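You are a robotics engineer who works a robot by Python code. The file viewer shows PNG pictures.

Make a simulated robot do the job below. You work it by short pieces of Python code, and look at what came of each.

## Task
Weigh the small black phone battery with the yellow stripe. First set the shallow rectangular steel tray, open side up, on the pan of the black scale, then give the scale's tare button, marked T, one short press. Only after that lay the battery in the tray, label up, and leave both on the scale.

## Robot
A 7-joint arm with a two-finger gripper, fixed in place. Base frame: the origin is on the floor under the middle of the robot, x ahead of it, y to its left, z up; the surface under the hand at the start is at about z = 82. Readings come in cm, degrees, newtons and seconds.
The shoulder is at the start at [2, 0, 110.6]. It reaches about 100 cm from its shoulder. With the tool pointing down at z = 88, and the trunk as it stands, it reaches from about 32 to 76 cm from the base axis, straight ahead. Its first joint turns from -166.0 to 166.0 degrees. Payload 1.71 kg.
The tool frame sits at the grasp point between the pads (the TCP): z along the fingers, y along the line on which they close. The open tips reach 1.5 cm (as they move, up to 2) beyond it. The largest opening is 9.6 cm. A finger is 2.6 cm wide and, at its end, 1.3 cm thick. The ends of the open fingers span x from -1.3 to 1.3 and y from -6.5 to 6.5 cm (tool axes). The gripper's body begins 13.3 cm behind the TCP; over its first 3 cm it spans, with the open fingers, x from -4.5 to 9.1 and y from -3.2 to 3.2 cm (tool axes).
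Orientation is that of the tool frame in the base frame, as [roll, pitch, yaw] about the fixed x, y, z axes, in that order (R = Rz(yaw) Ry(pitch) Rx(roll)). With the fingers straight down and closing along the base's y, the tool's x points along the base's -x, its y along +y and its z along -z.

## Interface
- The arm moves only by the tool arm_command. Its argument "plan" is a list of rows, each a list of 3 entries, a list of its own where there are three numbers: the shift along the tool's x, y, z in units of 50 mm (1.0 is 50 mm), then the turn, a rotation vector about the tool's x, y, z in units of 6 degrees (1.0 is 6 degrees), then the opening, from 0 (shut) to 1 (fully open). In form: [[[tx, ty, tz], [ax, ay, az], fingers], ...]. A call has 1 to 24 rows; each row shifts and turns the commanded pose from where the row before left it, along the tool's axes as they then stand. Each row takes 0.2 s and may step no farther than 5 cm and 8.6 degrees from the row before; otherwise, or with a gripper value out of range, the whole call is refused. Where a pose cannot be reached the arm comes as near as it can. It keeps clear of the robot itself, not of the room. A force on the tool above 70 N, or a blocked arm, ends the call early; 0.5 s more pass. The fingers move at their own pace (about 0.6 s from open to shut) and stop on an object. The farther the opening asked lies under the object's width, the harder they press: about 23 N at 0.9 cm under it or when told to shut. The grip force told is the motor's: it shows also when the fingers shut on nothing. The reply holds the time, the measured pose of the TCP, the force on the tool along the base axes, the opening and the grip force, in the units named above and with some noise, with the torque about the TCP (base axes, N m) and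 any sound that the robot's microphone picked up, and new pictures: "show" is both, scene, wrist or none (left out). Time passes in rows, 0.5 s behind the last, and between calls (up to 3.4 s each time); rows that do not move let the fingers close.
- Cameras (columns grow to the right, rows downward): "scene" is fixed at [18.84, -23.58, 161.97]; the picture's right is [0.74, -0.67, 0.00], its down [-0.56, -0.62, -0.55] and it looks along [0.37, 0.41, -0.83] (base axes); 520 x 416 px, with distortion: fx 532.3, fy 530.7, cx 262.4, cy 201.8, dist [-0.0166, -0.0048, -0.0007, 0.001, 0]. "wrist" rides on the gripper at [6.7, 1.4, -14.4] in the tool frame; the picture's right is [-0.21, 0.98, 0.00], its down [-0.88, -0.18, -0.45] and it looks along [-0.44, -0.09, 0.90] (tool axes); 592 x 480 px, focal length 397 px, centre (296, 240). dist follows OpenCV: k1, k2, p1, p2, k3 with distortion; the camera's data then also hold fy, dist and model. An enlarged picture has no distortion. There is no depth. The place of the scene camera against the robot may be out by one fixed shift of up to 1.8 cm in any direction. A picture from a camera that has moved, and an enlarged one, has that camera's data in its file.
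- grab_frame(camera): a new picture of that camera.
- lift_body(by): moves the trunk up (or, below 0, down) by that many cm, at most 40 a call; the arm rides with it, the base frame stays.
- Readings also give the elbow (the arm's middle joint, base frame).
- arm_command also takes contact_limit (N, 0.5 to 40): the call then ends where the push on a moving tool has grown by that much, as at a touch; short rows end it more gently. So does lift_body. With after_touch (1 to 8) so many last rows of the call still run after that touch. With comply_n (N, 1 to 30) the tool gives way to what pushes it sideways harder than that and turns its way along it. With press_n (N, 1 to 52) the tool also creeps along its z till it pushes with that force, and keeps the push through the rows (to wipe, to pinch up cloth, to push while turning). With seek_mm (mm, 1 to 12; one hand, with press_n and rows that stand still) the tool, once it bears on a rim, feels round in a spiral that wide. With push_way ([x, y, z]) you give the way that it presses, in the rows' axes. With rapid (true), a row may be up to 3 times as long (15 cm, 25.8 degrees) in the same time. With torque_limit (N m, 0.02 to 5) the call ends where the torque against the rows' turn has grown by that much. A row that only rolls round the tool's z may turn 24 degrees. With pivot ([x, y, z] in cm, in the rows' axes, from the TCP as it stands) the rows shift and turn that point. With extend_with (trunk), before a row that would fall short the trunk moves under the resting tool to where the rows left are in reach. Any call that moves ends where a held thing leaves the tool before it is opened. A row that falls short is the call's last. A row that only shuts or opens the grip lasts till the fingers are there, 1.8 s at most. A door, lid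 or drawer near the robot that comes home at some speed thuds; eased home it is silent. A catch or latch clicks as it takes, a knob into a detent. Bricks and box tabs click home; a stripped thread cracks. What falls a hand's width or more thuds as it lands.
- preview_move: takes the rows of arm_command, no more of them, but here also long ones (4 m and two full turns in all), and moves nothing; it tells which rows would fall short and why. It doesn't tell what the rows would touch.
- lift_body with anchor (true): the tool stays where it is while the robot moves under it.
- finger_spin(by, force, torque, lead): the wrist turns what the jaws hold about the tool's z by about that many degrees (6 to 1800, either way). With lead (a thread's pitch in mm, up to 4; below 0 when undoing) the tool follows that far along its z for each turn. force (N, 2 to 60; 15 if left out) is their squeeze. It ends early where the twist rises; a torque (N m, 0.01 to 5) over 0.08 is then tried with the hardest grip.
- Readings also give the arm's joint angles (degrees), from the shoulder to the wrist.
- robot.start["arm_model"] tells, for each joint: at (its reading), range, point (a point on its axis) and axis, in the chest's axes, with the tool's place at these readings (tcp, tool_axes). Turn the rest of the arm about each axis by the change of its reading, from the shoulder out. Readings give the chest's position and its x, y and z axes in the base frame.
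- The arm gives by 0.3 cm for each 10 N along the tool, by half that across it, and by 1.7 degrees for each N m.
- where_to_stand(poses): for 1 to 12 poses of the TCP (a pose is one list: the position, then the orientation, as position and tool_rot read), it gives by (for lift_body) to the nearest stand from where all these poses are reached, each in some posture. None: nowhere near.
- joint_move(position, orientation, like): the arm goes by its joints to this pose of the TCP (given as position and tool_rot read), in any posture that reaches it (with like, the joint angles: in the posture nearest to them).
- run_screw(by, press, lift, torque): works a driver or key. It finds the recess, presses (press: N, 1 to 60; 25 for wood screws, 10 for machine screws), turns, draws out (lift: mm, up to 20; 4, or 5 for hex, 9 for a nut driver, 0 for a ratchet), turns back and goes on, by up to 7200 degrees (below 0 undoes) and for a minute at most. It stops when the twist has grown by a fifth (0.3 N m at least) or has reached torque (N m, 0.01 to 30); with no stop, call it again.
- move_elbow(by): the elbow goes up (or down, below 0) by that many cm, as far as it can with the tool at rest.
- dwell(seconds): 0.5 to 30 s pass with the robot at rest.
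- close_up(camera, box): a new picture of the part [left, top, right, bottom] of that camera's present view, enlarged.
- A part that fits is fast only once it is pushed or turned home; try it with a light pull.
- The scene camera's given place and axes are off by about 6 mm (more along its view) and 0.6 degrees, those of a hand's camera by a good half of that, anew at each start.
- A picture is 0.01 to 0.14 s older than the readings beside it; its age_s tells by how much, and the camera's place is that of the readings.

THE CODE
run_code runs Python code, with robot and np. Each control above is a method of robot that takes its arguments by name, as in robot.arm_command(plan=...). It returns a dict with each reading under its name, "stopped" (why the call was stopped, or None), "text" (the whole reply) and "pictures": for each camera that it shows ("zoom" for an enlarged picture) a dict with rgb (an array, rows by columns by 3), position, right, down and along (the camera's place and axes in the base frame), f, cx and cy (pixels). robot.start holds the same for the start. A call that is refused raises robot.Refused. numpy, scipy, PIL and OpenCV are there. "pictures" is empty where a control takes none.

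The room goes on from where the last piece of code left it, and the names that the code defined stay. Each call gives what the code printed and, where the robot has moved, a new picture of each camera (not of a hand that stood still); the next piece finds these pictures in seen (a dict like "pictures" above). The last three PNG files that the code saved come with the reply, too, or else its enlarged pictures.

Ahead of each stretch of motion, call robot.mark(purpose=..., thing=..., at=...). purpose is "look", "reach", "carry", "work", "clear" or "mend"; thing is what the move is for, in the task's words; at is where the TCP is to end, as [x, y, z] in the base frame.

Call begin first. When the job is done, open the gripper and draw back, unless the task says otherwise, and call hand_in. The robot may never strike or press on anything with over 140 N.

Request:
begin()

```text
The code runs in /workdir/runs/start0.
t: 0.0
position: [40.37, 30.8, 108.81]
tool_rot: [179.9, -0.2, 180.0]
wrist_force: [-0.2, 0.5, 0.1]
wrist_torque: [0.0, 0.03, -0.01]
finger_gap: 9.61
finger_force: 0.0
joint angles: [-43.5, 17.9, -3.9, 100.5, 0.8, 61.0, 39.4]
elbow: [13.97, 10.79, 147.82]
trunk travel left (down, up): [-18.5, 20.0]
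chest position: [1.85, 0.03, 110.62]
chest axes: [[0.9999, 0.0001, -0.0166], [-0.0001, 1.0, 0.0], [0.0166, 0.0001, 0.9999]]
at 0 s; pictures: scene, wrist
```

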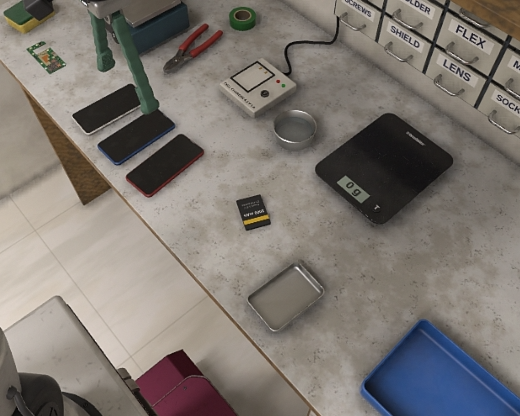

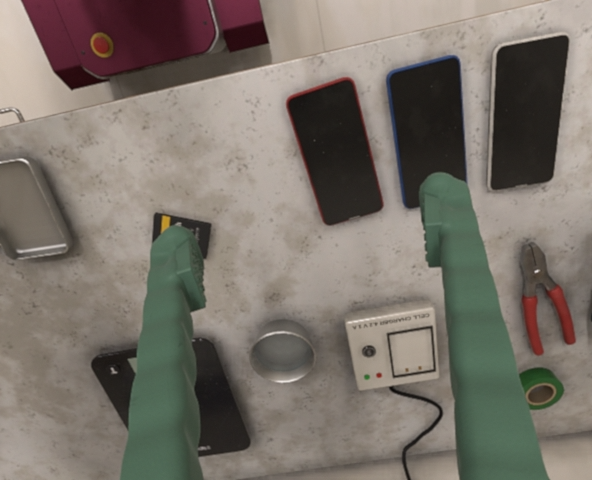

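```python
import numpy as np, cv2
from PIL import Image
print(robot.start.keys())
for k,p in robot.start['pictures'].items():
    print(k,{a:b for a,b in p.items() if a!='rgb'})
print(robot.start['arm_model'])
Z={}
for n,box in dict(tray=[235,250,335,340],bat=[220,185,290,240],scale=[305,100,465,230]).items():
    r=robot.close_up(camera='scene',box=box)
    p=r['pictures']['zoom'];Z[n]=p
    print(n,p['rgb'].shape,{a:b for a,b in p.items() if a!='rgb'})
    Image.fromarray(p['rgb']).save(n+'.png')
```

```text
dict_keys(['stopped', 'text', 't', 'position', 'tool_rot', 'wrist_force', 'wrist_torque', 'finger_gap', 'finger_force', 'joint angles', 'elbow', 'trunk travel left (down, up)', 'chest position', 'chest axes', 'pictures', 'arm_model'])
scene {'position': array([ 18.84, -23.58, 161.97]), 'right': array([ 0.7448, -0.6673,  0.    ]), 'down': array([-0.5565, -0.6211, -0.5518]), 'along': array([ 0.3682,  0.411 , -0.834 ]), 'f': 532.3, 'cx': 262.4, 'cy': 201.8, 'fy': 530.7, 'dist': array([-0.0166, -0.0048, -0.0007,  0.001 ,  0.    ]), 'model': 'radial', 'age_s': 0.024}
wrist {'position': array([ 33.56,  32.23, 123.23]), 'right': array([0.2056, 0.9787, 0.0035]), 'down': array([ 0.8764, -0.1857,  0.4444]), 'along': array([ 0.4356, -0.0883, -0.8958]), 'f': 397.3, 'cx': 296.0, 'cy': 240.0, 'age_s': 0.032}
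{'at': [-43.49, 17.86, -3.92, 100.46, 0.8, 60.98, 39.36], 'range': [[-164.0, 164.0], [-84.0, 118.0], [-147.0, 147.0], [2.0, 147.0], [-164.0, 164.0], [-115.0, 115.0], [-172.0, 172.0]], 'point': [[0.45, 0.0, -16.89], [0.17, -0.01, 0.05], [2.66, 2.54, 11.58], [11.34, 10.82, 37.37], [20.1, 18.04, 35.8], [35.96, 30.79, 25.19], [36.18, 30.8, 18.19]], 'axis': [[0.0166, 0.0, -0.9999], [-0.6882, 0.7255, -0.0114], [0.2067, 0.2111, 0.9554], [-0.6391, 0.7685, -0.0315], [0.691, 0.5557, -0.4623], [-0.6343, 0.7729, -0.0191], [0.032, 0.0015, -0.9995]], 'slides': [False, False, False, False, False, False, False], 'tcp': [36.78, 30.83, -0.5], 'tool_axes': [[-0.9995, -0.0006, -0.032], [-0.0006, 1.0, 0.0015], [0.032, 0.0015, -0.9995]]}
tray (417, 520, 3) {'position': array([ 18.84, -23.58, 161.97]), 'right': array([ 0.7448, -0.6673,  0.    ]), 'down': array([-0.5565, -0.6211, -0.5518]), 'along': array([ 0.3682,  0.411 , -0.834 ]), 'f': 2455.2, 'cx': 155.7, 'cy': -223.3, 'age_s': 0.024}
bat (417, 520, 3) {'position': array([ 18.84, -23.58, 161.97]), 'right': array([ 0.7448, -0.6673,  0.    ]), 'down': array([-0.5565, -0.6211, -0.5518]), 'along': array([ 0.3682,  0.411 , -0.834 ]), 'f': 3952.7, 'cx': 314.8, 'cy': 128.9, 'age_s': 0.024}
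scale (417, 520, 3) {'position': array([ 18.84, -23.58, 161.97]), 'right': array([ 0.7448, -0.6673,  0.    ]), 'down': array([-0.5565, -0.6211, -0.5518]), 'along': array([ 0.3682,  0.411 , -0.834 ]), 'f': 1699.8, 'cx': -132.2, 'cy': 326.6, 'age_s': 0.024}
at 0 s; pictures: tray.png, bat.png, scale.png
```

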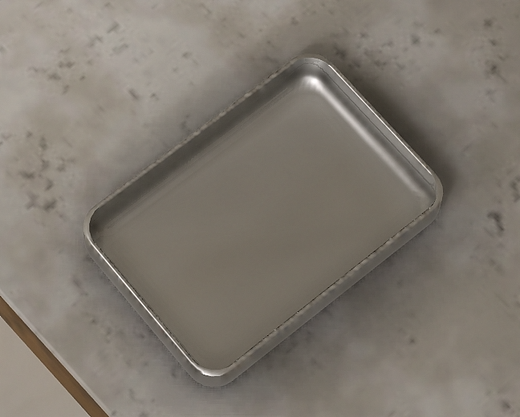

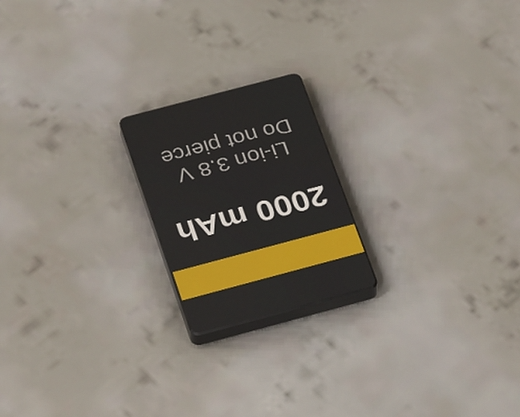

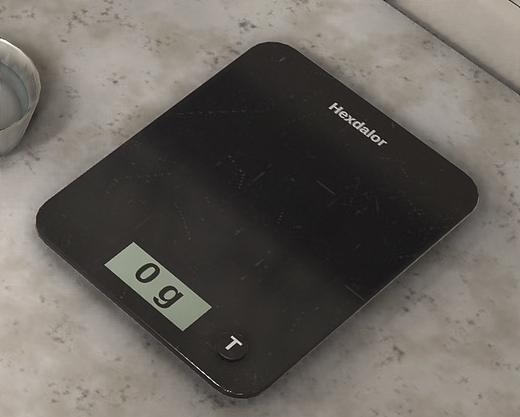

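```python
for n,box in dict(wtray=[0,140,130,280],wbat=[130,190,230,280],wscale=[80,320,270,470]).items():
    r=robot.close_up(camera='wrist',box=box)
    p=r['pictures']['zoom'];Z[n]=p
    print(n,p['rgb'].shape,{a:b for a,b in p.items() if a!='rgb'})
    Image.fromarray(p['rgb']).save(n+'.png')
def ray(p,u,v):
    if 'dist' in p:
        K=np.array([[p['f'],0,p['cx']],[0,p['fy'],p['cy']],[0,0,1]])
        x,y=cv2.undistortPoints(np.array([[[u,v]]],float),K,np.array(p['dist']))[0,0]
    else:
        x,y=(u-p['cx'])/p['f'],(v-p['cy'])/p['f']
    d=np.array(p['along'])+x*np.array(p['right'])+y*np.array(p['down'])
    return np.array(p['position']),d/np.linalg.norm(d)
def onz(p,u,v,z):
    o,d=ray(p,u,v);return o+d*(z-o[2])/d[2]
def tri(*obs):
    A=np.zeros((3,3));b=np.zeros(3);rs=[ray(*o) for o in obs]
    for o,d in rs:
        M=np.eye(3)-np.outer(d,d);A+=M;b+=M@o
    x=np.linalg.solve(A,b)
    return x,[np.linalg.norm(np.cross(x-o,d)) for o,d in rs]
def proj(p,X):
    d=np.array(X)-p['position'];z=d@p['along']
    return np.array([p['cx']+p['f']*(d@p['right'])/z,p['cy']+p['f']*(d@p['down'])/z])
np.set_printoptions(precision=2,suppress=True)
for uv in [(312,48),(450,195),(212,385),(76,226)]: print('tray',onz(Z['tray'],*uv,83.5))
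for uv in [(118,119),(299,71),(378,287),(191,337)]: print('bat',onz(Z['bat'],*uv,82.5))
for uv in [(270,32),(490,190),(243,407),(26,222),(233,344)]: print('scale',onz(Z['scale'],*uv,84))
```

```text
wtray (480, 592, 3) {'position': array([ 33.56,  32.23, 123.23]), 'right': array([0.2056, 0.9787, 0.0035]), 'down': array([ 0.8764, -0.1857,  0.4444]), 'along': array([ 0.4356, -0.0883, -0.8958]), 'f': 1362.0, 'cx': 1014.9, 'cy': 342.9, 'age_s': 0.032}
wbat (480, 592, 3) {'position': array([ 33.56,  32.23, 123.23]), 'right': array([0.2056, 0.9787, 0.0035]), 'down': array([ 0.8764, -0.1857,  0.4444]), 'along': array([ 0.4356, -0.0883, -0.8958]), 'f': 2118.7, 'cx': 914.7, 'cy': 266.7, 'age_s': 0.032}
wscale (480, 592, 3) {'position': array([ 33.56,  32.23, 123.23]), 'right': array([0.2056, 0.9787, 0.0035]), 'down': array([ 0.8764, -0.1857,  0.4444]), 'along': array([ 0.4356, -0.0883, -0.8958]), 'f': 1237.8, 'cx': 673.0, 'cy': -242.9, 'age_s': 0.032}
tray [49.89  2.71 83.5 ]
tray [49.51 -4.54 83.5 ]
tray [38.84 -4.03 83.5 ]
tray [39.17  3.19 83.5 ]
bat [50.58 18.97 82.5 ]
bat [54.77 17.1  82.5 ]
bat [52.06 11.28 82.5 ]
bat [47.9  13.18 82.5 ]
scale [86.52 14.51 84.  ]
scale [86.53 -2.19 84.  ]
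scale [64.74 -2.34 84.  ]
scale [64.82 14.15 84.  ]
scale [67.36  0.68 84.  ]
at 0 s; pictures: wtray.png, wbat.png, wscale.png
```

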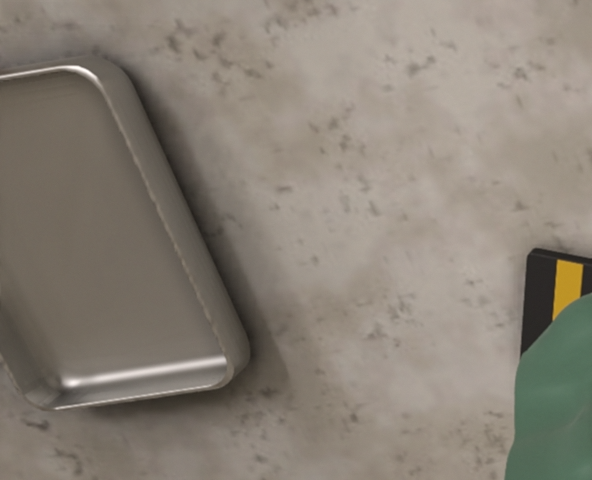

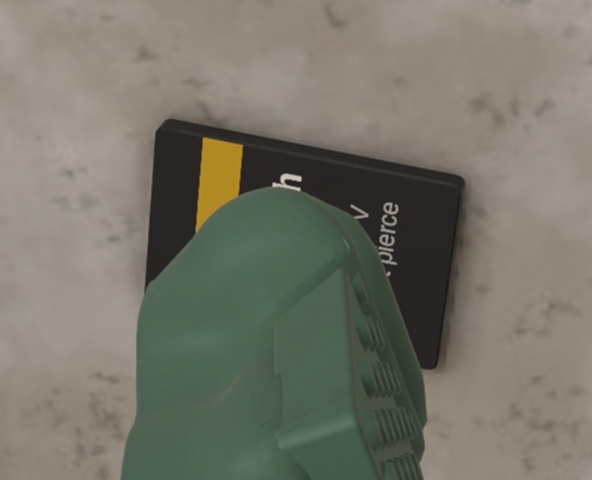

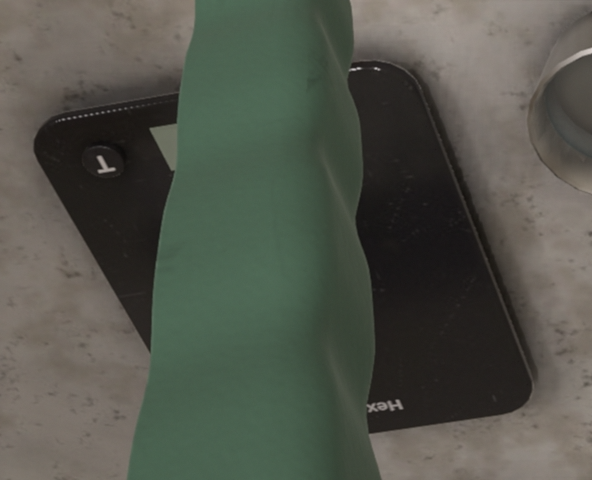

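```python
print(tri((Z['wbat'],155,129),(Z['bat'],191,337)))
print(tri((Z['wbat'],466,184),(Z['bat'],118,119)))
print(tri((Z['wbat'],203,138),(Z['bat'],182,300)))
print(tri((Z['wbat'],243,145),(Z['bat'],172,272)))
print('T',tri((Z['wscale'],103,163),(Z['scale'],233,344)))
print('H',tri((Z['wscale'],398,405),(Z['scale'],335,109)))
for z in (82.5,83,83.5,84):
    print(z,[onz(Z['wtray'],*uv,z) for uv in [(92,63),(238,385),(38,412)]], onz(Z['wscale'],103,163,z),onz(Z['wbat'],155,129,z),onz(Z['wbat'],466,184,z))
print(robot.where_to_stand(poses=[[44,0,83,180,0,180],[77,6,85.5,180,0,180],[77,6,92,180,0,180],[67,1,85,180,0,180],[51,15,83,180,0,245],[77,6,85.5,180,0,270]]))
```

```text
(array([47.52, 13.24, 82.25]), [np.float64(0.44165240730222316), np.float64(0.4416524073022148)])
(array([50.25, 19.15, 81.98]), [np.float64(0.4986182001377653), np.float64(0.49861820013778385)])
(array([47.97, 14.14, 82.24]), [np.float64(0.48853528597928986), np.float64(0.48853528597927165)])
(array([48.31, 14.89, 82.21]), [np.float64(0.48970306698073474), np.float64(0.489703066980739)])
T (array([67.05,  0.62, 83.77]), [np.float64(0.39322988680310333), np.float64(0.3932298868031281)])
H (array([84.97,  7.95, 83.27]), [np.float64(0.22092294444913985), np.float64(0.2209229444491443)])
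82.5 [array([38.34,  2.87, 82.5 ]), array([49.47,  2.18, 82.5 ]), array([49.03, -4.96, 82.5 ])] [67.61 -0.27 82.5 ] [46.97 13.44 82.5 ] [49.51 19.38 82.5 ]
83 [array([38.28,  3.23, 83.  ]), array([49.28,  2.55, 83.  ]), array([48.84, -4.51, 83.  ])] [67.19  0.12 83.  ] [46.81 13.67 83.  ] [49.31 19.54 83.  ]
83.5 [array([38.22,  3.59, 83.5 ]), array([49.08,  2.92, 83.5 ]), array([48.65, -4.05, 83.5 ])] [66.77  0.52 83.5 ] [46.64 13.9  83.5 ] [49.12 19.7  83.5 ]
84 [array([38.17,  3.95, 84.  ]), array([48.89,  3.28, 84.  ]), array([48.46, -3.59, 84.  ])] [66.35  0.92 84.  ] [46.48 14.13 84.  ] [48.92 19.85 84.  ]
{'stopped': None, 'text': 'by: None', 'by': None, 'pictures': {}}
at 0 s; pictures: scene, wrist
```

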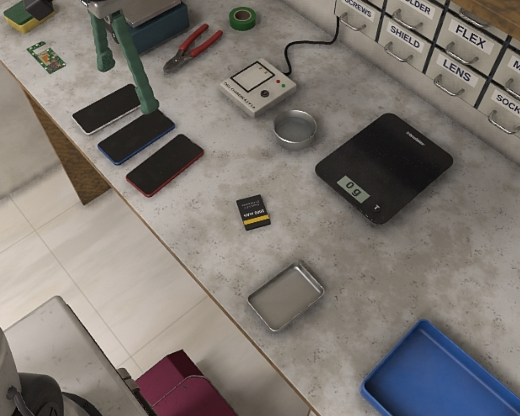

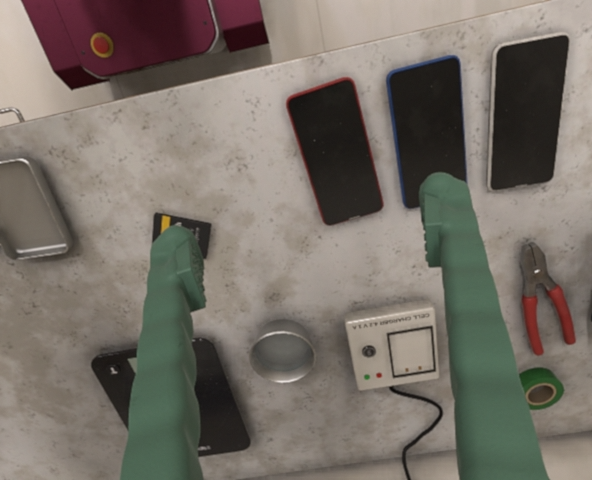

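```python
for ps in [[44,0,83,180,0,180],[75,6,85.5,180,0,180],[76,6,85.5,180,0,180],[77,6,85.5,180,0,180],[78,6,85.5,180,0,180],[77,6,92,180,0,180],[67,1,85,180,0,180],[51,15,83,180,0,245],[51,15,83,180,0,155],[77,6,85.5,180,0,270],[76,6,85.5,180,0,270],[75,6,85.5,180,0,270]]:
    print(ps,robot.where_to_stand(poses=[ps])['text'])
for uv in [(133,242),(212,306),(184,331),(104,265),(357,123)]: print('disp',onz(Z['scale'],*uv,83.8))
r=robot.close_up(camera='scene',box=[330,165,410,229]);Z['sc2']=r['pictures']['zoom']
a=Z['scale']['rgb'].astype(float)
Image.fromarray(np.clip((a/255)**0.5*300,0,255).astype(np.uint8)).resize((1040,834),Image.LANCZOS).save('a.png')
a=Z['sc2']['rgb'].astype(float)
Image.fromarray(np.clip((a/255)**0.5*300,0,255).astype(np.uint8)).resize((1040,834),Image.LANCZOS).save('b.png')
r=robot.close_up(camera='scene',box=[280,0,520,200]);Z['back']=r['pictures']['zoom']
Image.fromarray(Z['back']['rgb']).resize((1040,834),Image.LANCZOS).save('c.png')
```

```text
[44, 0, 83, 180, 0, 180] by: 0.0
[75, 6, 85.5, 180, 0, 180] by: None
[76, 6, 85.5, 180, 0, 180] by: None
[77, 6, 85.5, 180, 0, 180] by: None
[78, 6, 85.5, 180, 0, 180] by: None
[77, 6, 92, 180, 0, 180] by: None
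[67, 1, 85, 180, 0, 180] by: 0.0
[51, 15, 83, 180, 0, 245] by: 0.0
[51, 15, 83, 180, 0, 155] by: 0.0
[77, 6, 85.5, 180, 0, 270] by: None
[76, 6, 85.5, 180, 0, 270] by: None
[75, 6, 85.5, 180, 0, 270] by: None
disp [68.47  9.16 83.8 ]
disp [68.52  3.2  83.8 ]
disp [66.12  3.11 83.8 ]
disp [66.07  9.15 83.8 ]
disp [84.93  6.28 83.8 ]
at 0 s; pictures: scene, wrist, a.png, b.png, c.png
```

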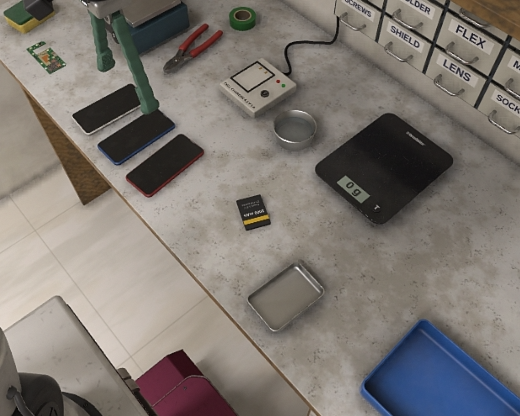

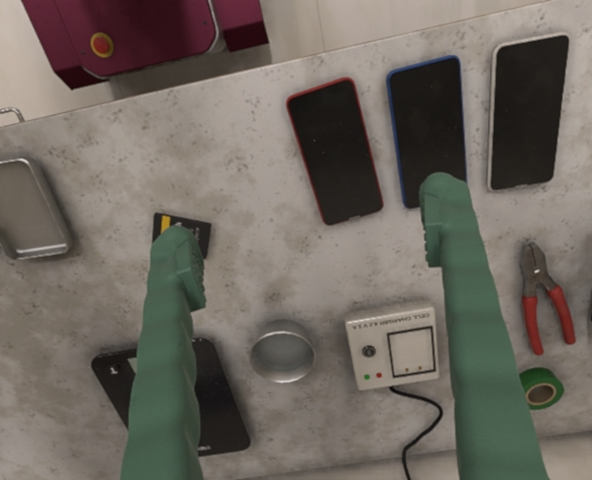

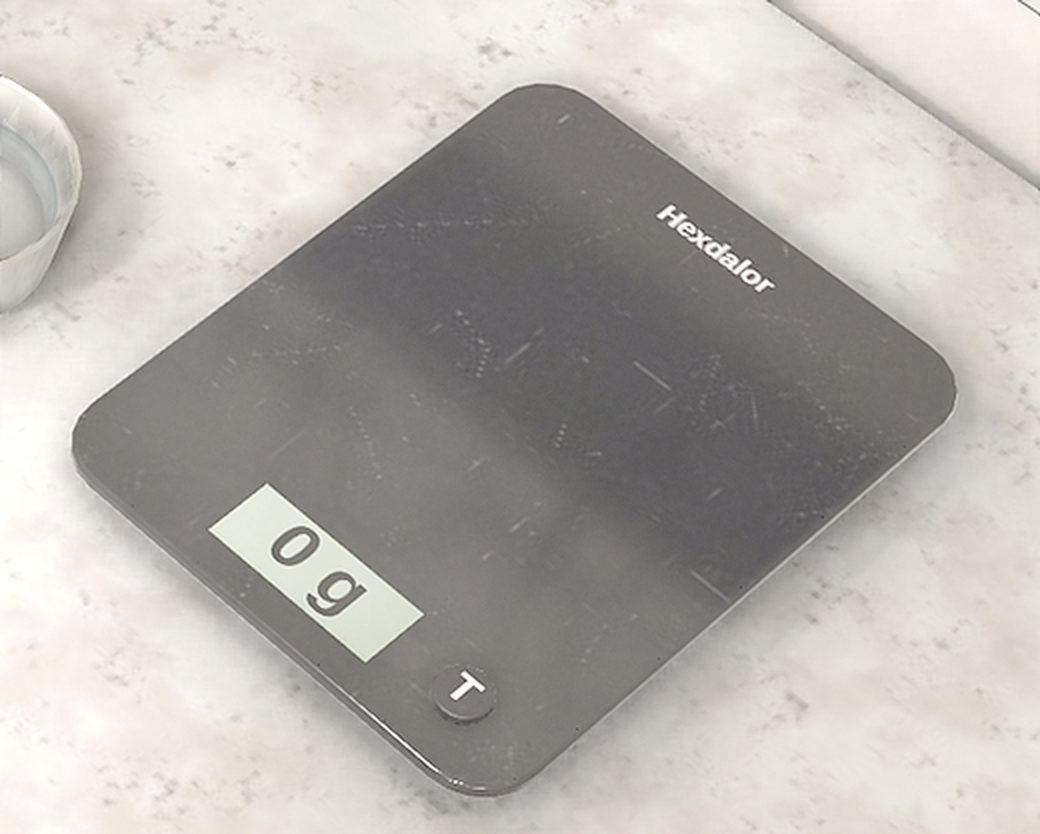

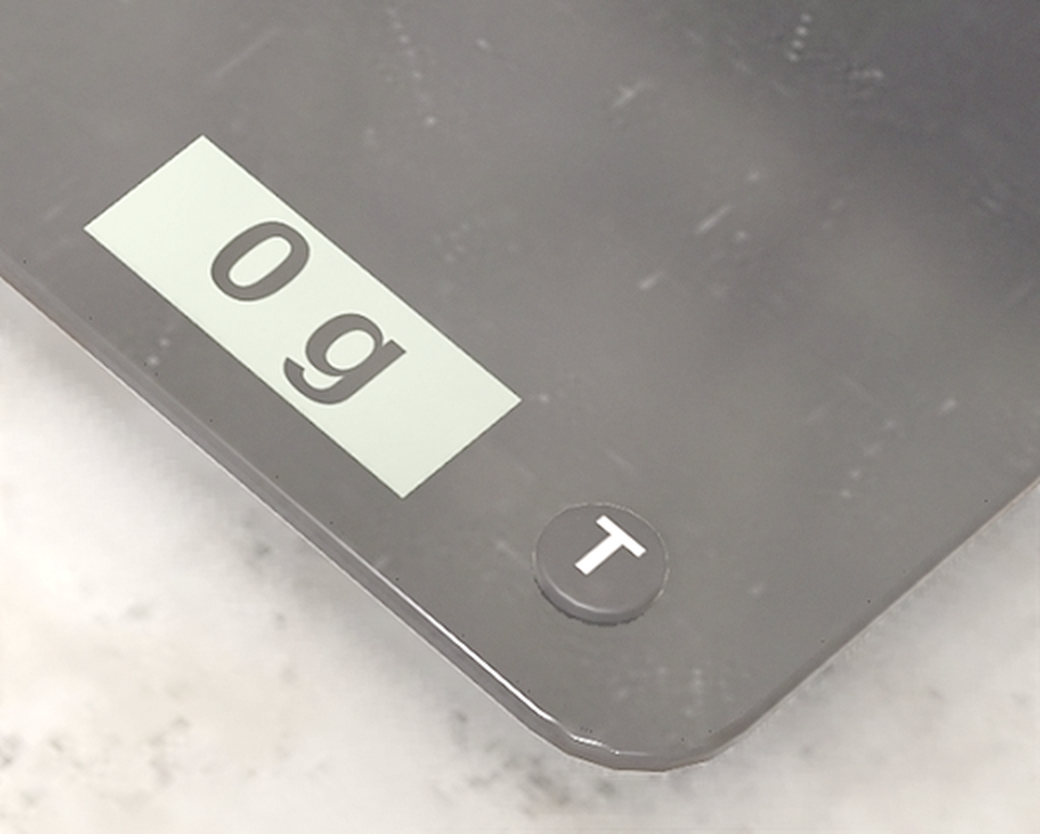

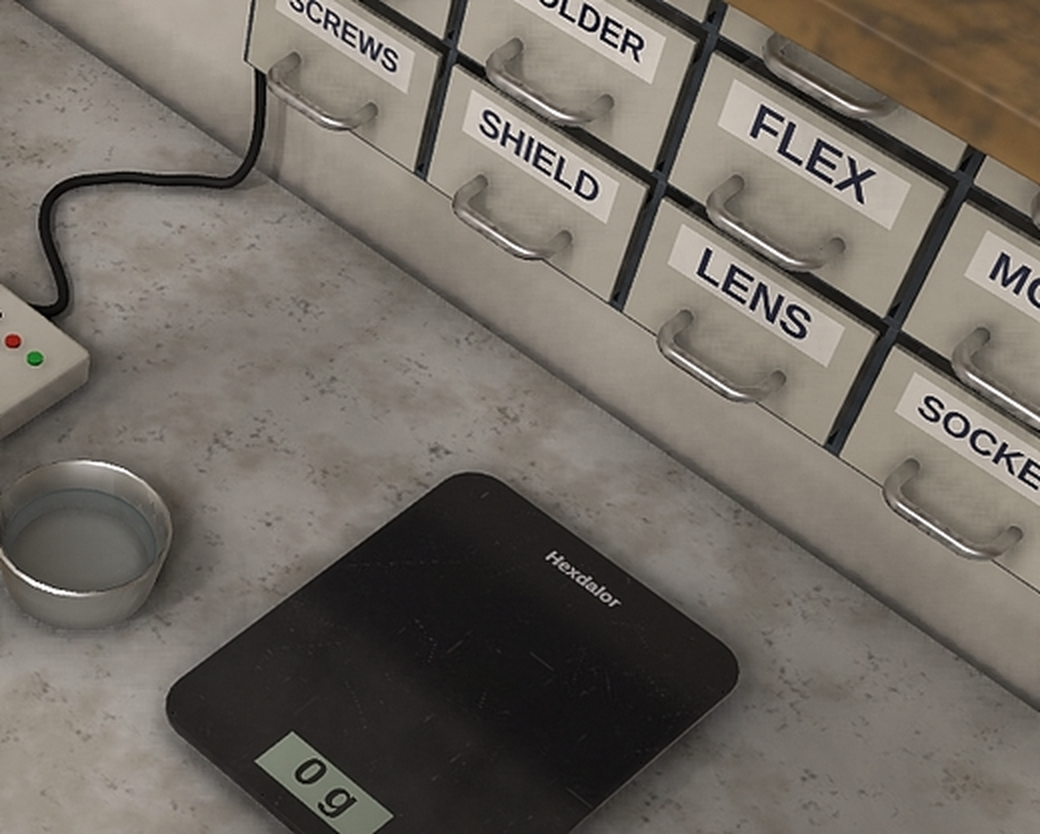

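```python
r=robot.close_up(camera='scene',box=[75,35,185,123]);Z['fing']=r['pictures']['zoom']
Image.fromarray(Z['fing']['rgb']).resize((1040,834),Image.LANCZOS).save('a.png')
r=robot.close_up(camera='scene',box=[238,257,334,335]);Z['tray2']=r['pictures']['zoom']
Image.fromarray(Z['tray2']['rgb']).resize((1040,834),Image.LANCZOS).save('b.png')
S=robot.start['pictures']['scene']
for z in (110,115,120,125,130,135): print(z,onz(Z['back'],727/2,0,z),onz(Z['back'],1040/2,180/2,z))
print('wall',onz(Z['back'],0,10,82),onz(Z['back'],520,355,82))
for z in (88,92,96,100): print('cab',z,onz(Z['back'],245/2,60/2,z),onz(Z['back'],520,590/2,z))
```

```text
110 [ 89.24  10.81 110.  ] [ 89.19  -2.84 110.  ]
115 [ 82.47   7.5  115.  ] [ 82.42  -4.83 115.  ]
120 [ 75.7    4.19 120.  ] [ 75.65  -6.83 120.  ]
125 [ 68.92   0.88 125.  ] [ 68.88  -8.83 125.  ]
130 [ 62.15  -2.43 130.  ] [ 62.12 -10.82 130.  ]
135 [ 55.38  -5.74 135.  ] [ 55.35 -12.82 135.  ]
wall [94.37 56.24 82.  ] [ 95.77 -11.88  82.  ]
cab 88 [96.04 39.18 88.  ] [95.69 -9.09 88.  ]
cab 92 [91.86 35.78 92.  ] [91.53 -9.87 92.  ]
cab 96 [87.69 32.39 96.  ] [ 87.37 -10.65  96.  ]
cab 100 [ 83.51  28.99 100.  ] [ 83.22 -11.44 100.  ]
at 0 s; pictures: a.png, b.png
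```

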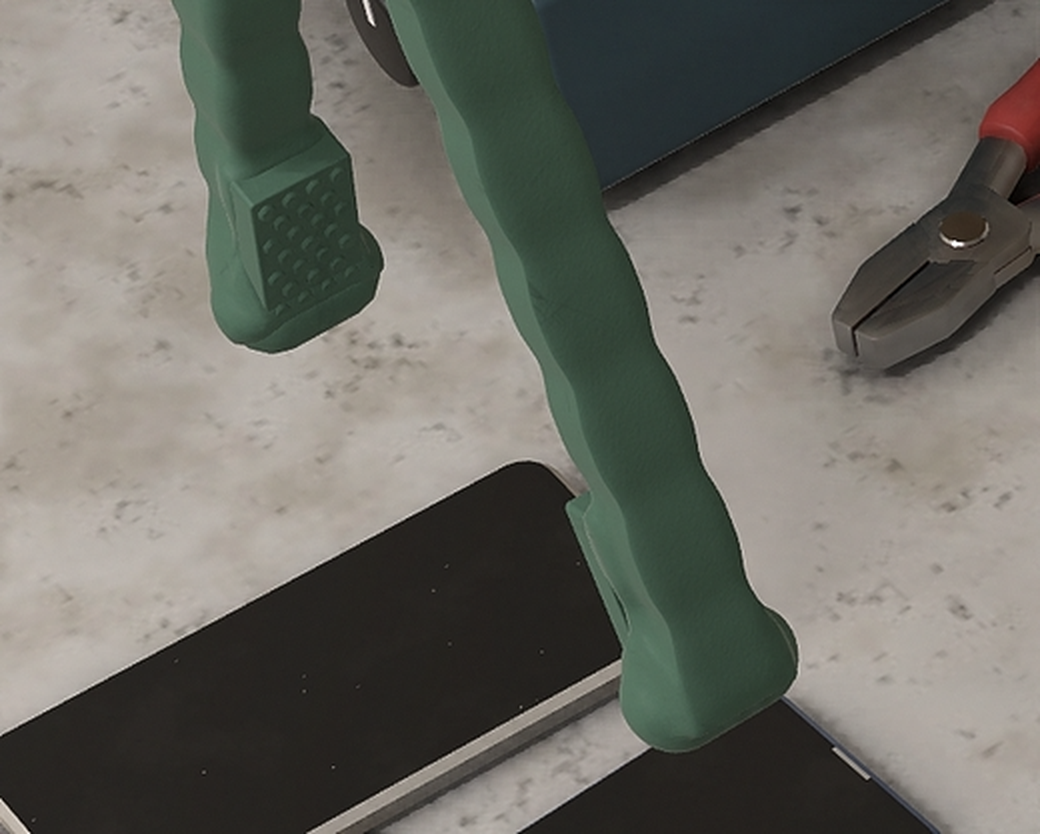

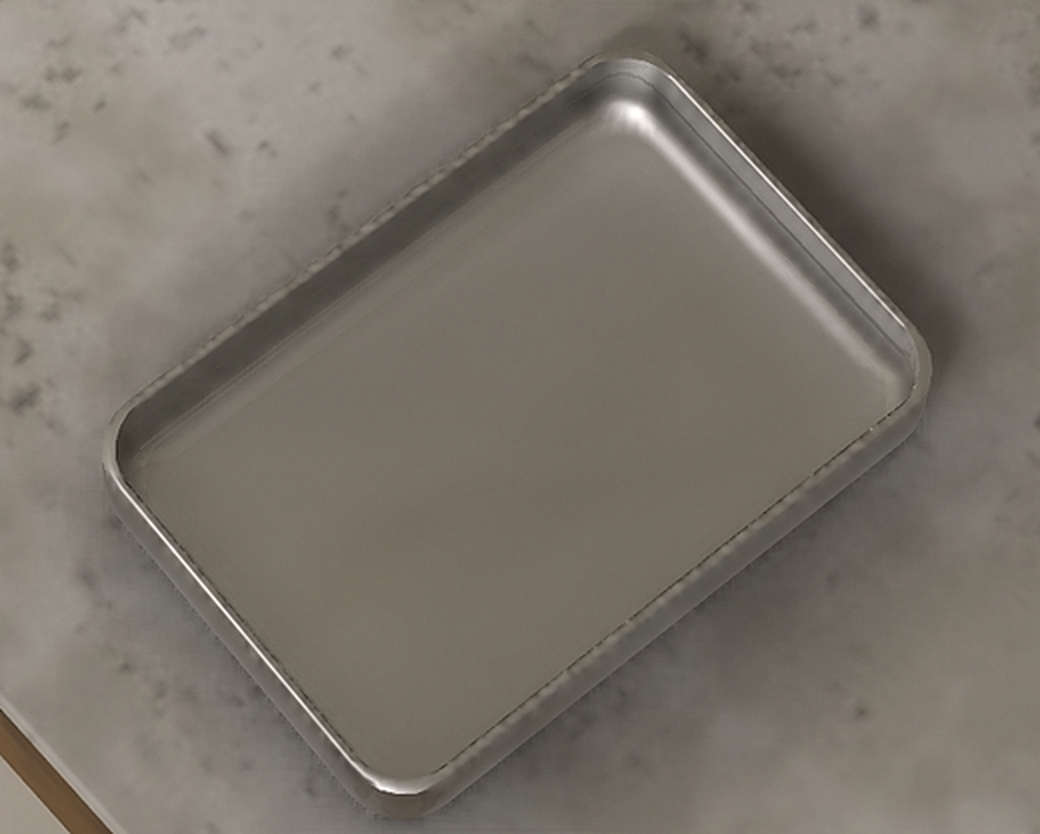

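```python
def rect(p,z,x0,x1,y0,y1,s=60,grid=1,gam=1.0):
    # picture: up=+x, left=+y
    H=int((x1-x0)*s);W=int((y1-y0)*s)
    X,Y=np.meshgrid(x1-np.arange(H)/s,y1-np.arange(W)/s,indexing='ij')
    d=np.stack([X,Y,np.full_like(X,z)],-1)-p['position']
    zz=d@p['along'];u=p['cx']+p['f']*(d@p['right'])/zz;v=p['cy']+p['f']*(d@p['down'])/zz
    im=cv2.remap(p['rgb'],(u-.5).astype(np.float32),(v-.5).astype(np.float32),cv2.INTER_CUBIC)
    im=np.clip((im/255.)**gam*255,0,255).astype(np.uint8)
    if grid:
        o=im.copy()
        for x in range(int(np.ceil(x0)),int(x1)+1,grid):
            r=int(round((x1-x)*s));cv2.line(o,(0,r),(W,r),(0,255,255),1);cv2.putText(im,str(x),(2,r-2),0,0.45,(255,0,0),1)
        for y in range(int(np.ceil(y0)),int(y1)+1,grid):
            c=int(round((y1-y)*s));cv2.line(o,(c,0),(c,H),(0,255,255),1);cv2.putText(im,str(y),(c+2,12),0,0.45,(255,0,0),1)
        im=cv2.addWeighted(im,0.75,o,0.25,0)
    return im
Image.fromarray(rect(Z['tray2'],83.6,37,52,-7,6)).save('a.png')
Image.fromarray(rect(Z['bat'],82.4,46,57,10,21,s=70)).save('b.png')
r=robot.close_up(camera='scene',box=[400,0,520,96]);Z['sh']=r['pictures']['zoom']
Image.fromarray(Z['sh']['rgb']).resize((1040,834),Image.LANCZOS).save('c.png')
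```

```text
at 0 s; pictures: a.png, b.png, c.png
```

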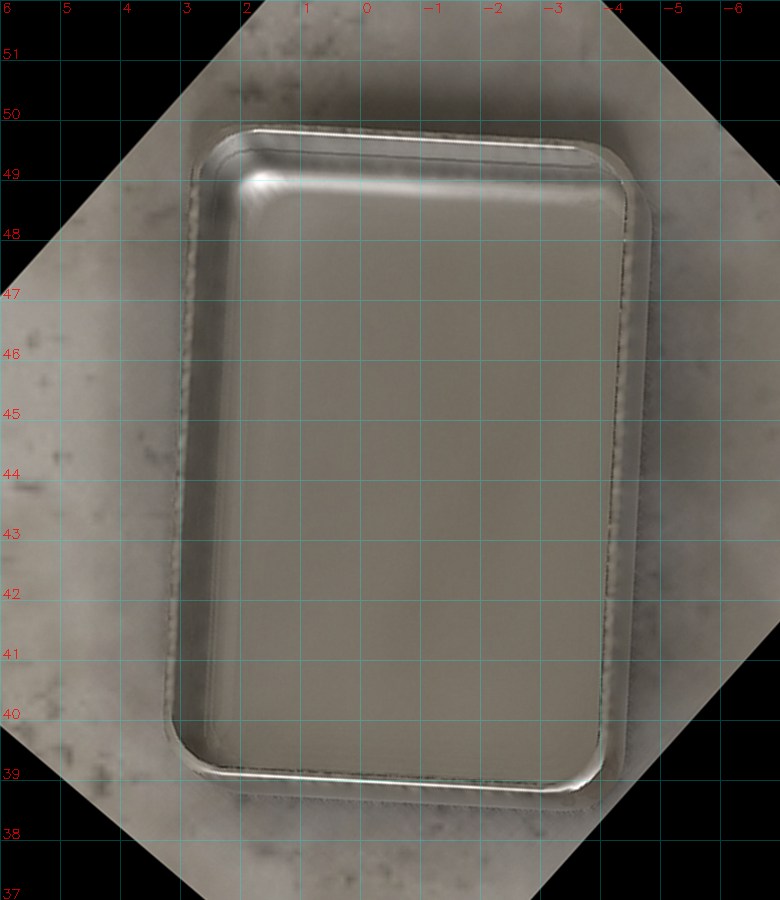

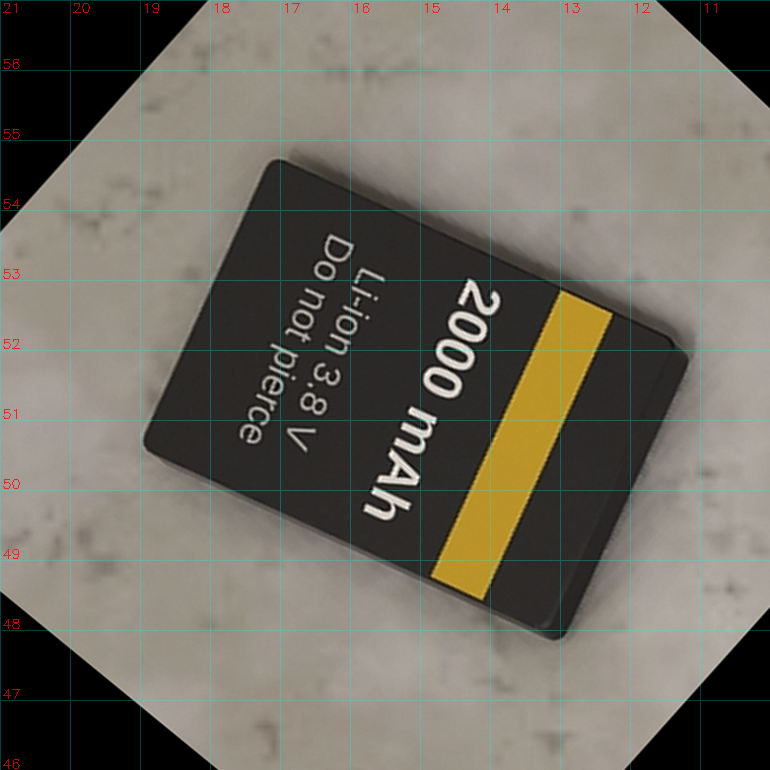

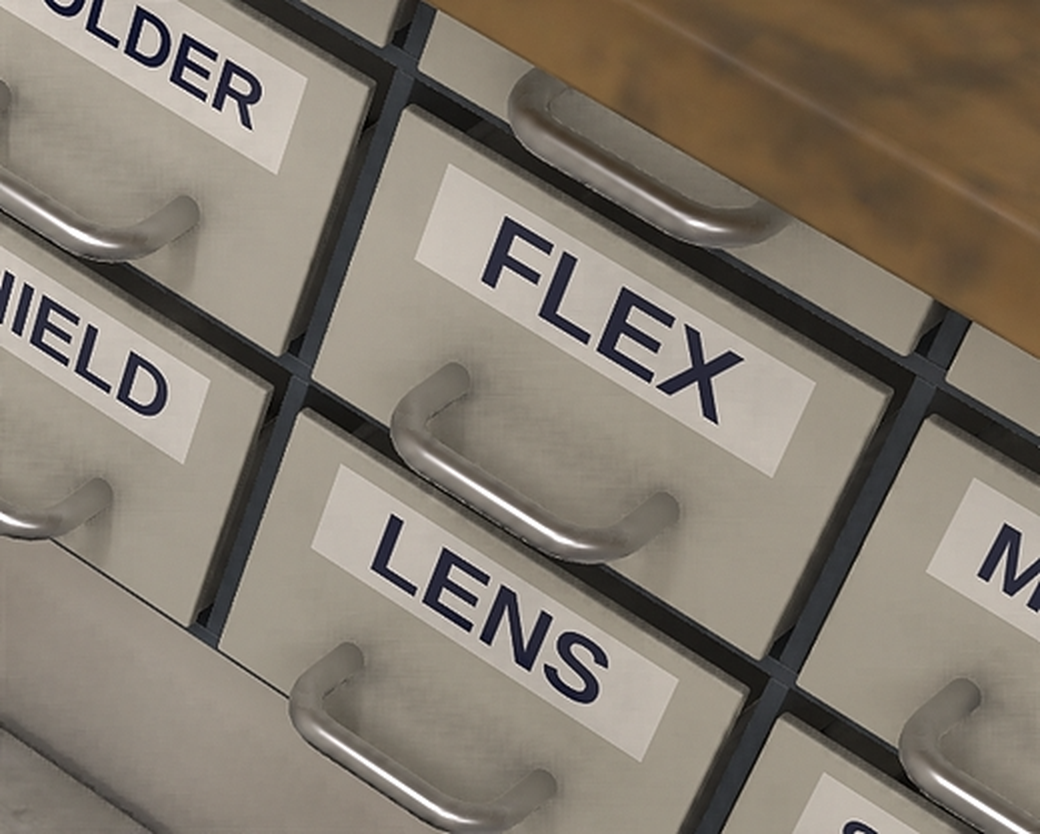

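```python
from scipy.spatial.transform import Rotation as Rot, Slerp
R0=np.diag([-1.,1,-1])
def Rz(a):return Rot.from_euler('z',a,degrees=True).as_matrix()
def Ry(a):return Rot.from_euler('y',a,degrees=True).as_matrix()
last=robot.start
def cur(): return np.array(last['position'],float),Rot.from_euler('xyz',last['tool_rot'],degrees=True).as_matrix()
def torows(poses,p=None,R=None):
    if p is None:p,R=cur()
    rows=[]
    for q,Q,g in poses:
        rows.append([(R.T@(np.array(q)-p)/5).tolist(),(Rot.from_matrix(R.T@Q).as_rotvec(degrees=True)/6).tolist(),float(g)])
        p,R=np.array(q,float),Q
    return rows
def path(pts,R1,g0,g1,n=None,step=3.8,astep=7.0,rw=(0,1),gw=(0,1),p=None,R=None,cut=4):
    if p is None:p,R=cur()
    P=[p]+[np.array(q,float) for q in pts];D=[P[0]]
    for i in range(1,len(P)-1):
        a,b,c=P[i-1],P[i],P[i+1];la,lc=np.linalg.norm(a-b),np.linalg.norm(c-b)
        s=b+(a-b)/la*min(cut,la*.5);e=b+(c-b)/lc*min(cut,lc*.5)
        for t in np.linspace(0,1,12):D.append((1-t)**2*s+2*t*(1-t)*b+t*t*e)
    D.append(P[-1]);D=np.array(D);L=np.r_[0,np.cumsum(np.linalg.norm(np.diff(D,axis=0),axis=1)+1e-9)]
    sl=Slerp([0,1],Rot.from_matrix([R,R1]));ang=np.degrees(Rot.from_matrix(R.T@R1).magnitude())
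    for m in ([n] if n else range(2,25)):
        k=np.arange(m)+.5;v=np.minimum(1,np.minimum(k,m-k)/3.);s=np.cumsum(v)/v.sum()
        mx=np.diff(np.r_[0,s]).max()
        if mx*L[-1]<=step and mx*ang/(rw[1]-rw[0])<=astep:break
    w=lambda t,r:float(np.clip((t-r[0])/(r[1]-r[0]),0,1))
    return [(np.array([np.interp(t*L[-1],L,D[:,j]) for j in range(3)]),sl(w(t,rw)).as_matrix(),g0+(g1-g0)*w(t,gw)) for t in s]
def run(poses,**k):
    global last
    last=robot.arm_command(plan=torows(poses),**k);print(last['text']);return last
Rt=Rz(-2.6)@Ry(-12)@R0
# reach previews (no motion)
for q,Q in [([76.3,6,86],Ry(-12)@R0),([75.5,6,86],Ry(-4)@Rz(90)@R0),([75.5,6,88.5],Ry(-4)@Rz(90)@R0),([75,6,86],Rz(90)@R0),([75.5,6,86],Ry(-4)@Rz(-90)@R0)]:
    print(q,robot.preview_move(plan=torows([([44,0,92],Rt,1),(q,Q,1)]))['text'])
robot.mark(purpose='reach',thing='shallow rectangular steel tray',at=[43.8,-0.45,84.2])
run(path([[42.6,-0.4,90.5]],Rt,1,1));
```

```text
[76.3, 6, 86] every row is in reach
[75.5, 6, 86] every row is in reach
[75.5, 6, 88.5] every row is in reach
[75, 6, 86] every row is in reach
[75.5, 6, 86] every row is in reach
t: 3.7
position: [42.62, -0.37, 90.49]
tool_rot: [-179.9, 12.1, 177.7]
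wrist_force: [-0.1, -0.1, 0.5]
wrist_torque: [0.0, 0.02, 0.01]
finger_gap: 9.61
finger_force: 0.0
joint angles: [-2.2, 21.4, -2.7, 138.7, 3.8, 6.8, -1.5]
elbow: [20.29, 0.23, 146.67]
joints allow a turn about the tool's z of: [240.0, -250.0]
trunk travel left (down, up): [-18.5, 20.0]
chest position: [1.85, 0.02, 110.62]
chest axes: [[0.9999, 0.0001, -0.0166], [-0.0001, 1.0, 0.0], [0.0166, 0.0, 0.9999]]
at 4 s; pictures: scene, wrist
```

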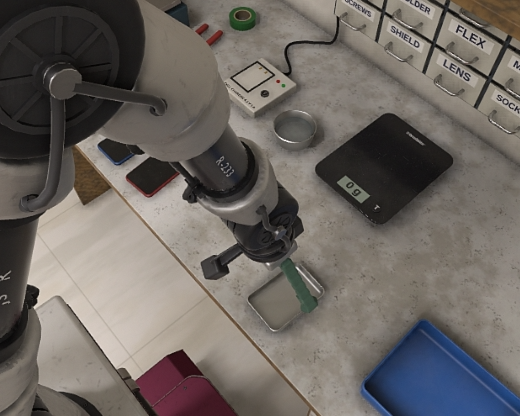

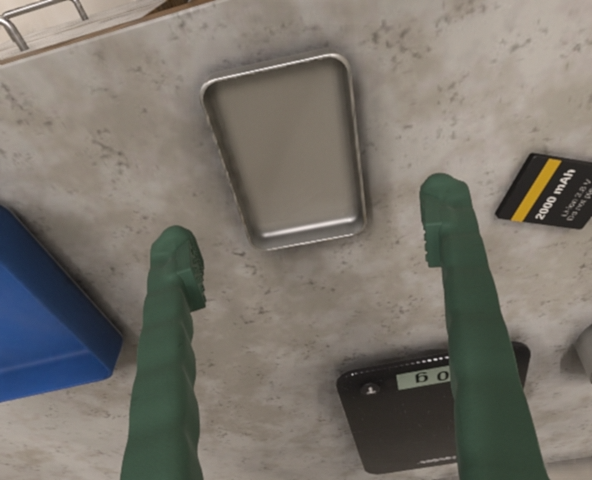

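```python
for n,box in dict(w2tray=[160,40,420,260],w2bat=[485,140,592,240],w2scale=[325,340,465,450]).items():
    Z[n]=robot.close_up(camera='wrist',box=box)['pictures']['zoom']
W2=seen['wrist']
Image.fromarray(rect(Z['w2tray'],83.5,37,52,-7,6)).save('a.png')
Image.fromarray(Z['w2bat']['rgb']).save('b.png')
Image.fromarray(Z['w2scale']['rgb']).save('c.png')
```

```text
at 4 s; pictures: a.png, b.png, c.png
```

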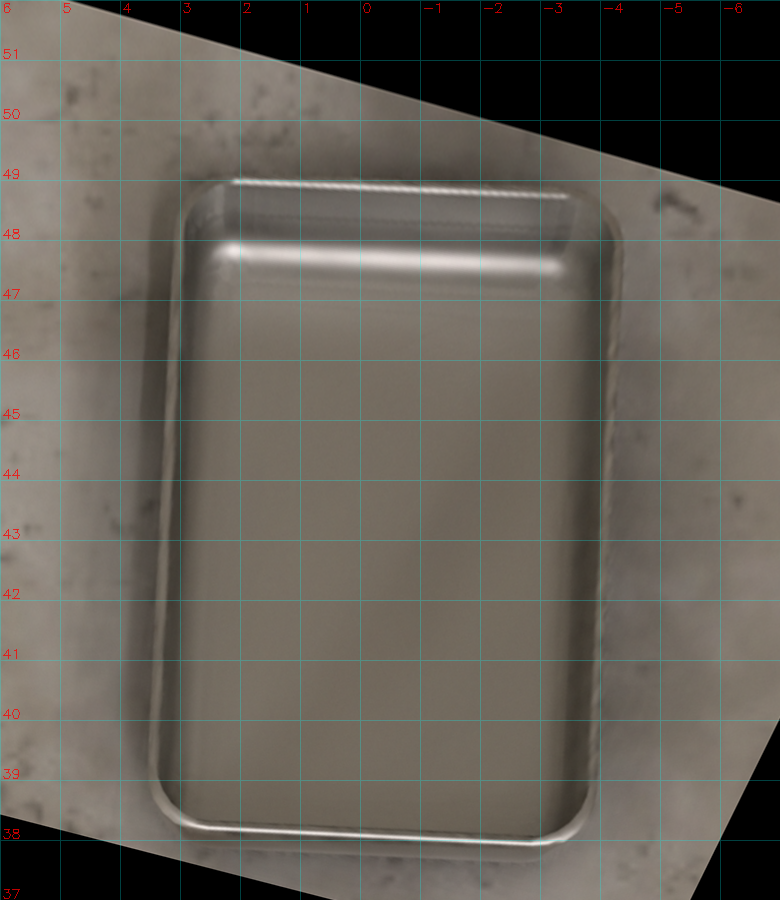

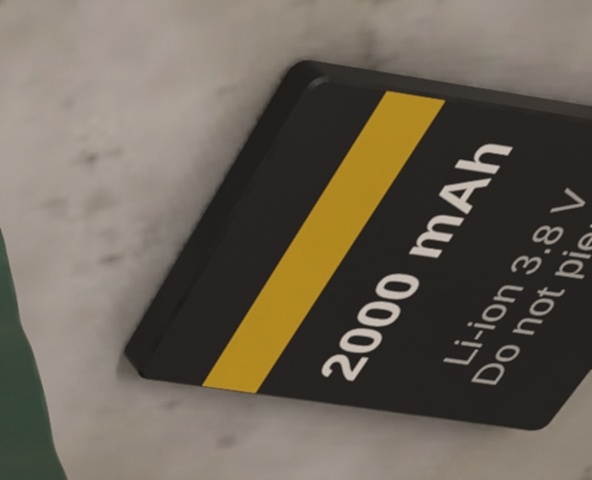

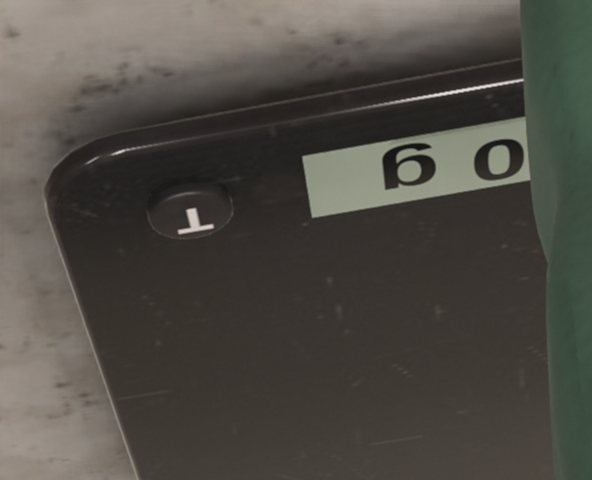

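```python
print(tri((Z['wbat'],203,138),(Z['w2bat'],387,91)))
print(tri((Z['wbat'],243,145),(Z['w2bat'],446,100)))
print('T',tri((Z['wscale'],104,165),(Z['w2scale'],194,223)))
print('tray corner',tri((Z['wtray'],222,381),(W2,364,228)))
print('T3',tri((Z['wscale'],104,165),(Z['w2scale'],194,223),(Z['scale'],233,344)))
print(onz(Z['w2scale'],303,156,83.6),onz(Z['w2scale'],312,217,83.6))
```

```text
(array([47.41, 14.3 , 82.42]), [np.float64(0.012764553838104858), np.float64(0.01276455383809598)])
(array([47.74, 15.06, 82.41]), [np.float64(0.016987577125764514), np.float64(0.01698757712576604)])
T (array([66.43,  0.94, 84.08]), [np.float64(0.03140060501217722), np.float64(0.03140060501217245)])
tray corner (array([48.6,  2.8, 83.8]), [np.float64(0.1297854914088016), np.float64(0.1297854914087985)])
T3 (array([67.08,  0.74, 83.78]), [np.float64(0.35681436655904036), np.float64(0.17651698230778778), np.float64(0.36276498576822996)])
[65.47  3.43 83.6 ] [67.87  3.42 83.6 ]
at 4 s; pictures: none, as the robot has not moved
```

```python
Rt=Rz(-2.7)@Ry(-12)@R0
g=np.array([43.35,-0.45,84.15])
robot.mark(purpose='reach',thing='shallow rectangular steel tray',at=g.tolist())
ps=path([g],Rt,1,1,n=6)
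ps+=[(g,Rt,x) for x in (0.88,0.78,0.68,0.68)]
run(ps);
```

```text
t: 6.7
position: [43.31, -0.3, 84.41]
tool_rot: [179.8, 12.0, 177.2]
wrist_force: [0.7, 1.1, 2.2]
mean force: [0.22, -0.12, 0.96]
wrist_torque: [0.02, 0.02, 0.0]
finger_gap: 7.48
finger_force: 20.0
joint angles: [0.3, 32.1, -0.1, 138.2, 4.0, -3.4, -1.5]
elbow: [26.66, -0.14, 142.58]
joints allow a turn about the tool's z of: [260.0, -260.0]
trunk travel left (down, up): [-18.5, 20.0]
chest position: [1.85, 0.03, 110.62]
chest axes: [[0.9999, 0.0001, -0.0166], [-0.0001, 1.0, -0.0001], [0.0166, 0.0001, 0.9999]]
at 7 s; pictures: scene, wrist
```

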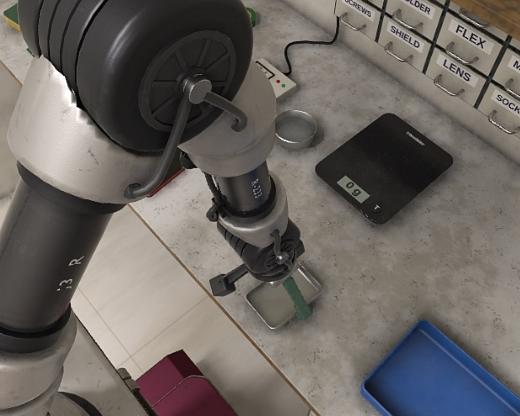

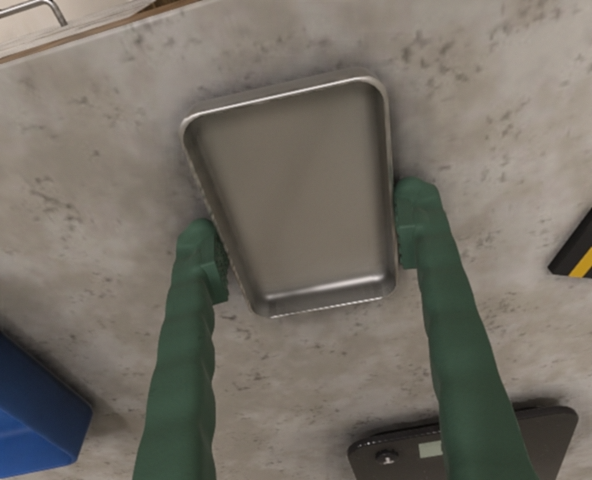

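```python
Z['w3tray']=robot.close_up(camera='wrist',box=[130,55,470,330])['pictures']['zoom']
Z['s3']=robot.close_up(camera='scene',box=[238,257,334,335])['pictures']['zoom']
Image.fromarray(rect(Z['w3tray'],83.5,37,52,-7,6)).save('a.png')
Image.fromarray(rect(Z['s3'],83.6,37,52,-7,6)).save('b.png')
Image.fromarray(Z['w3tray']['rgb']).resize((1184,960),Image.LANCZOS).save('c.png')
```

```text
at 7 s; pictures: a.png, b.png, c.png
```

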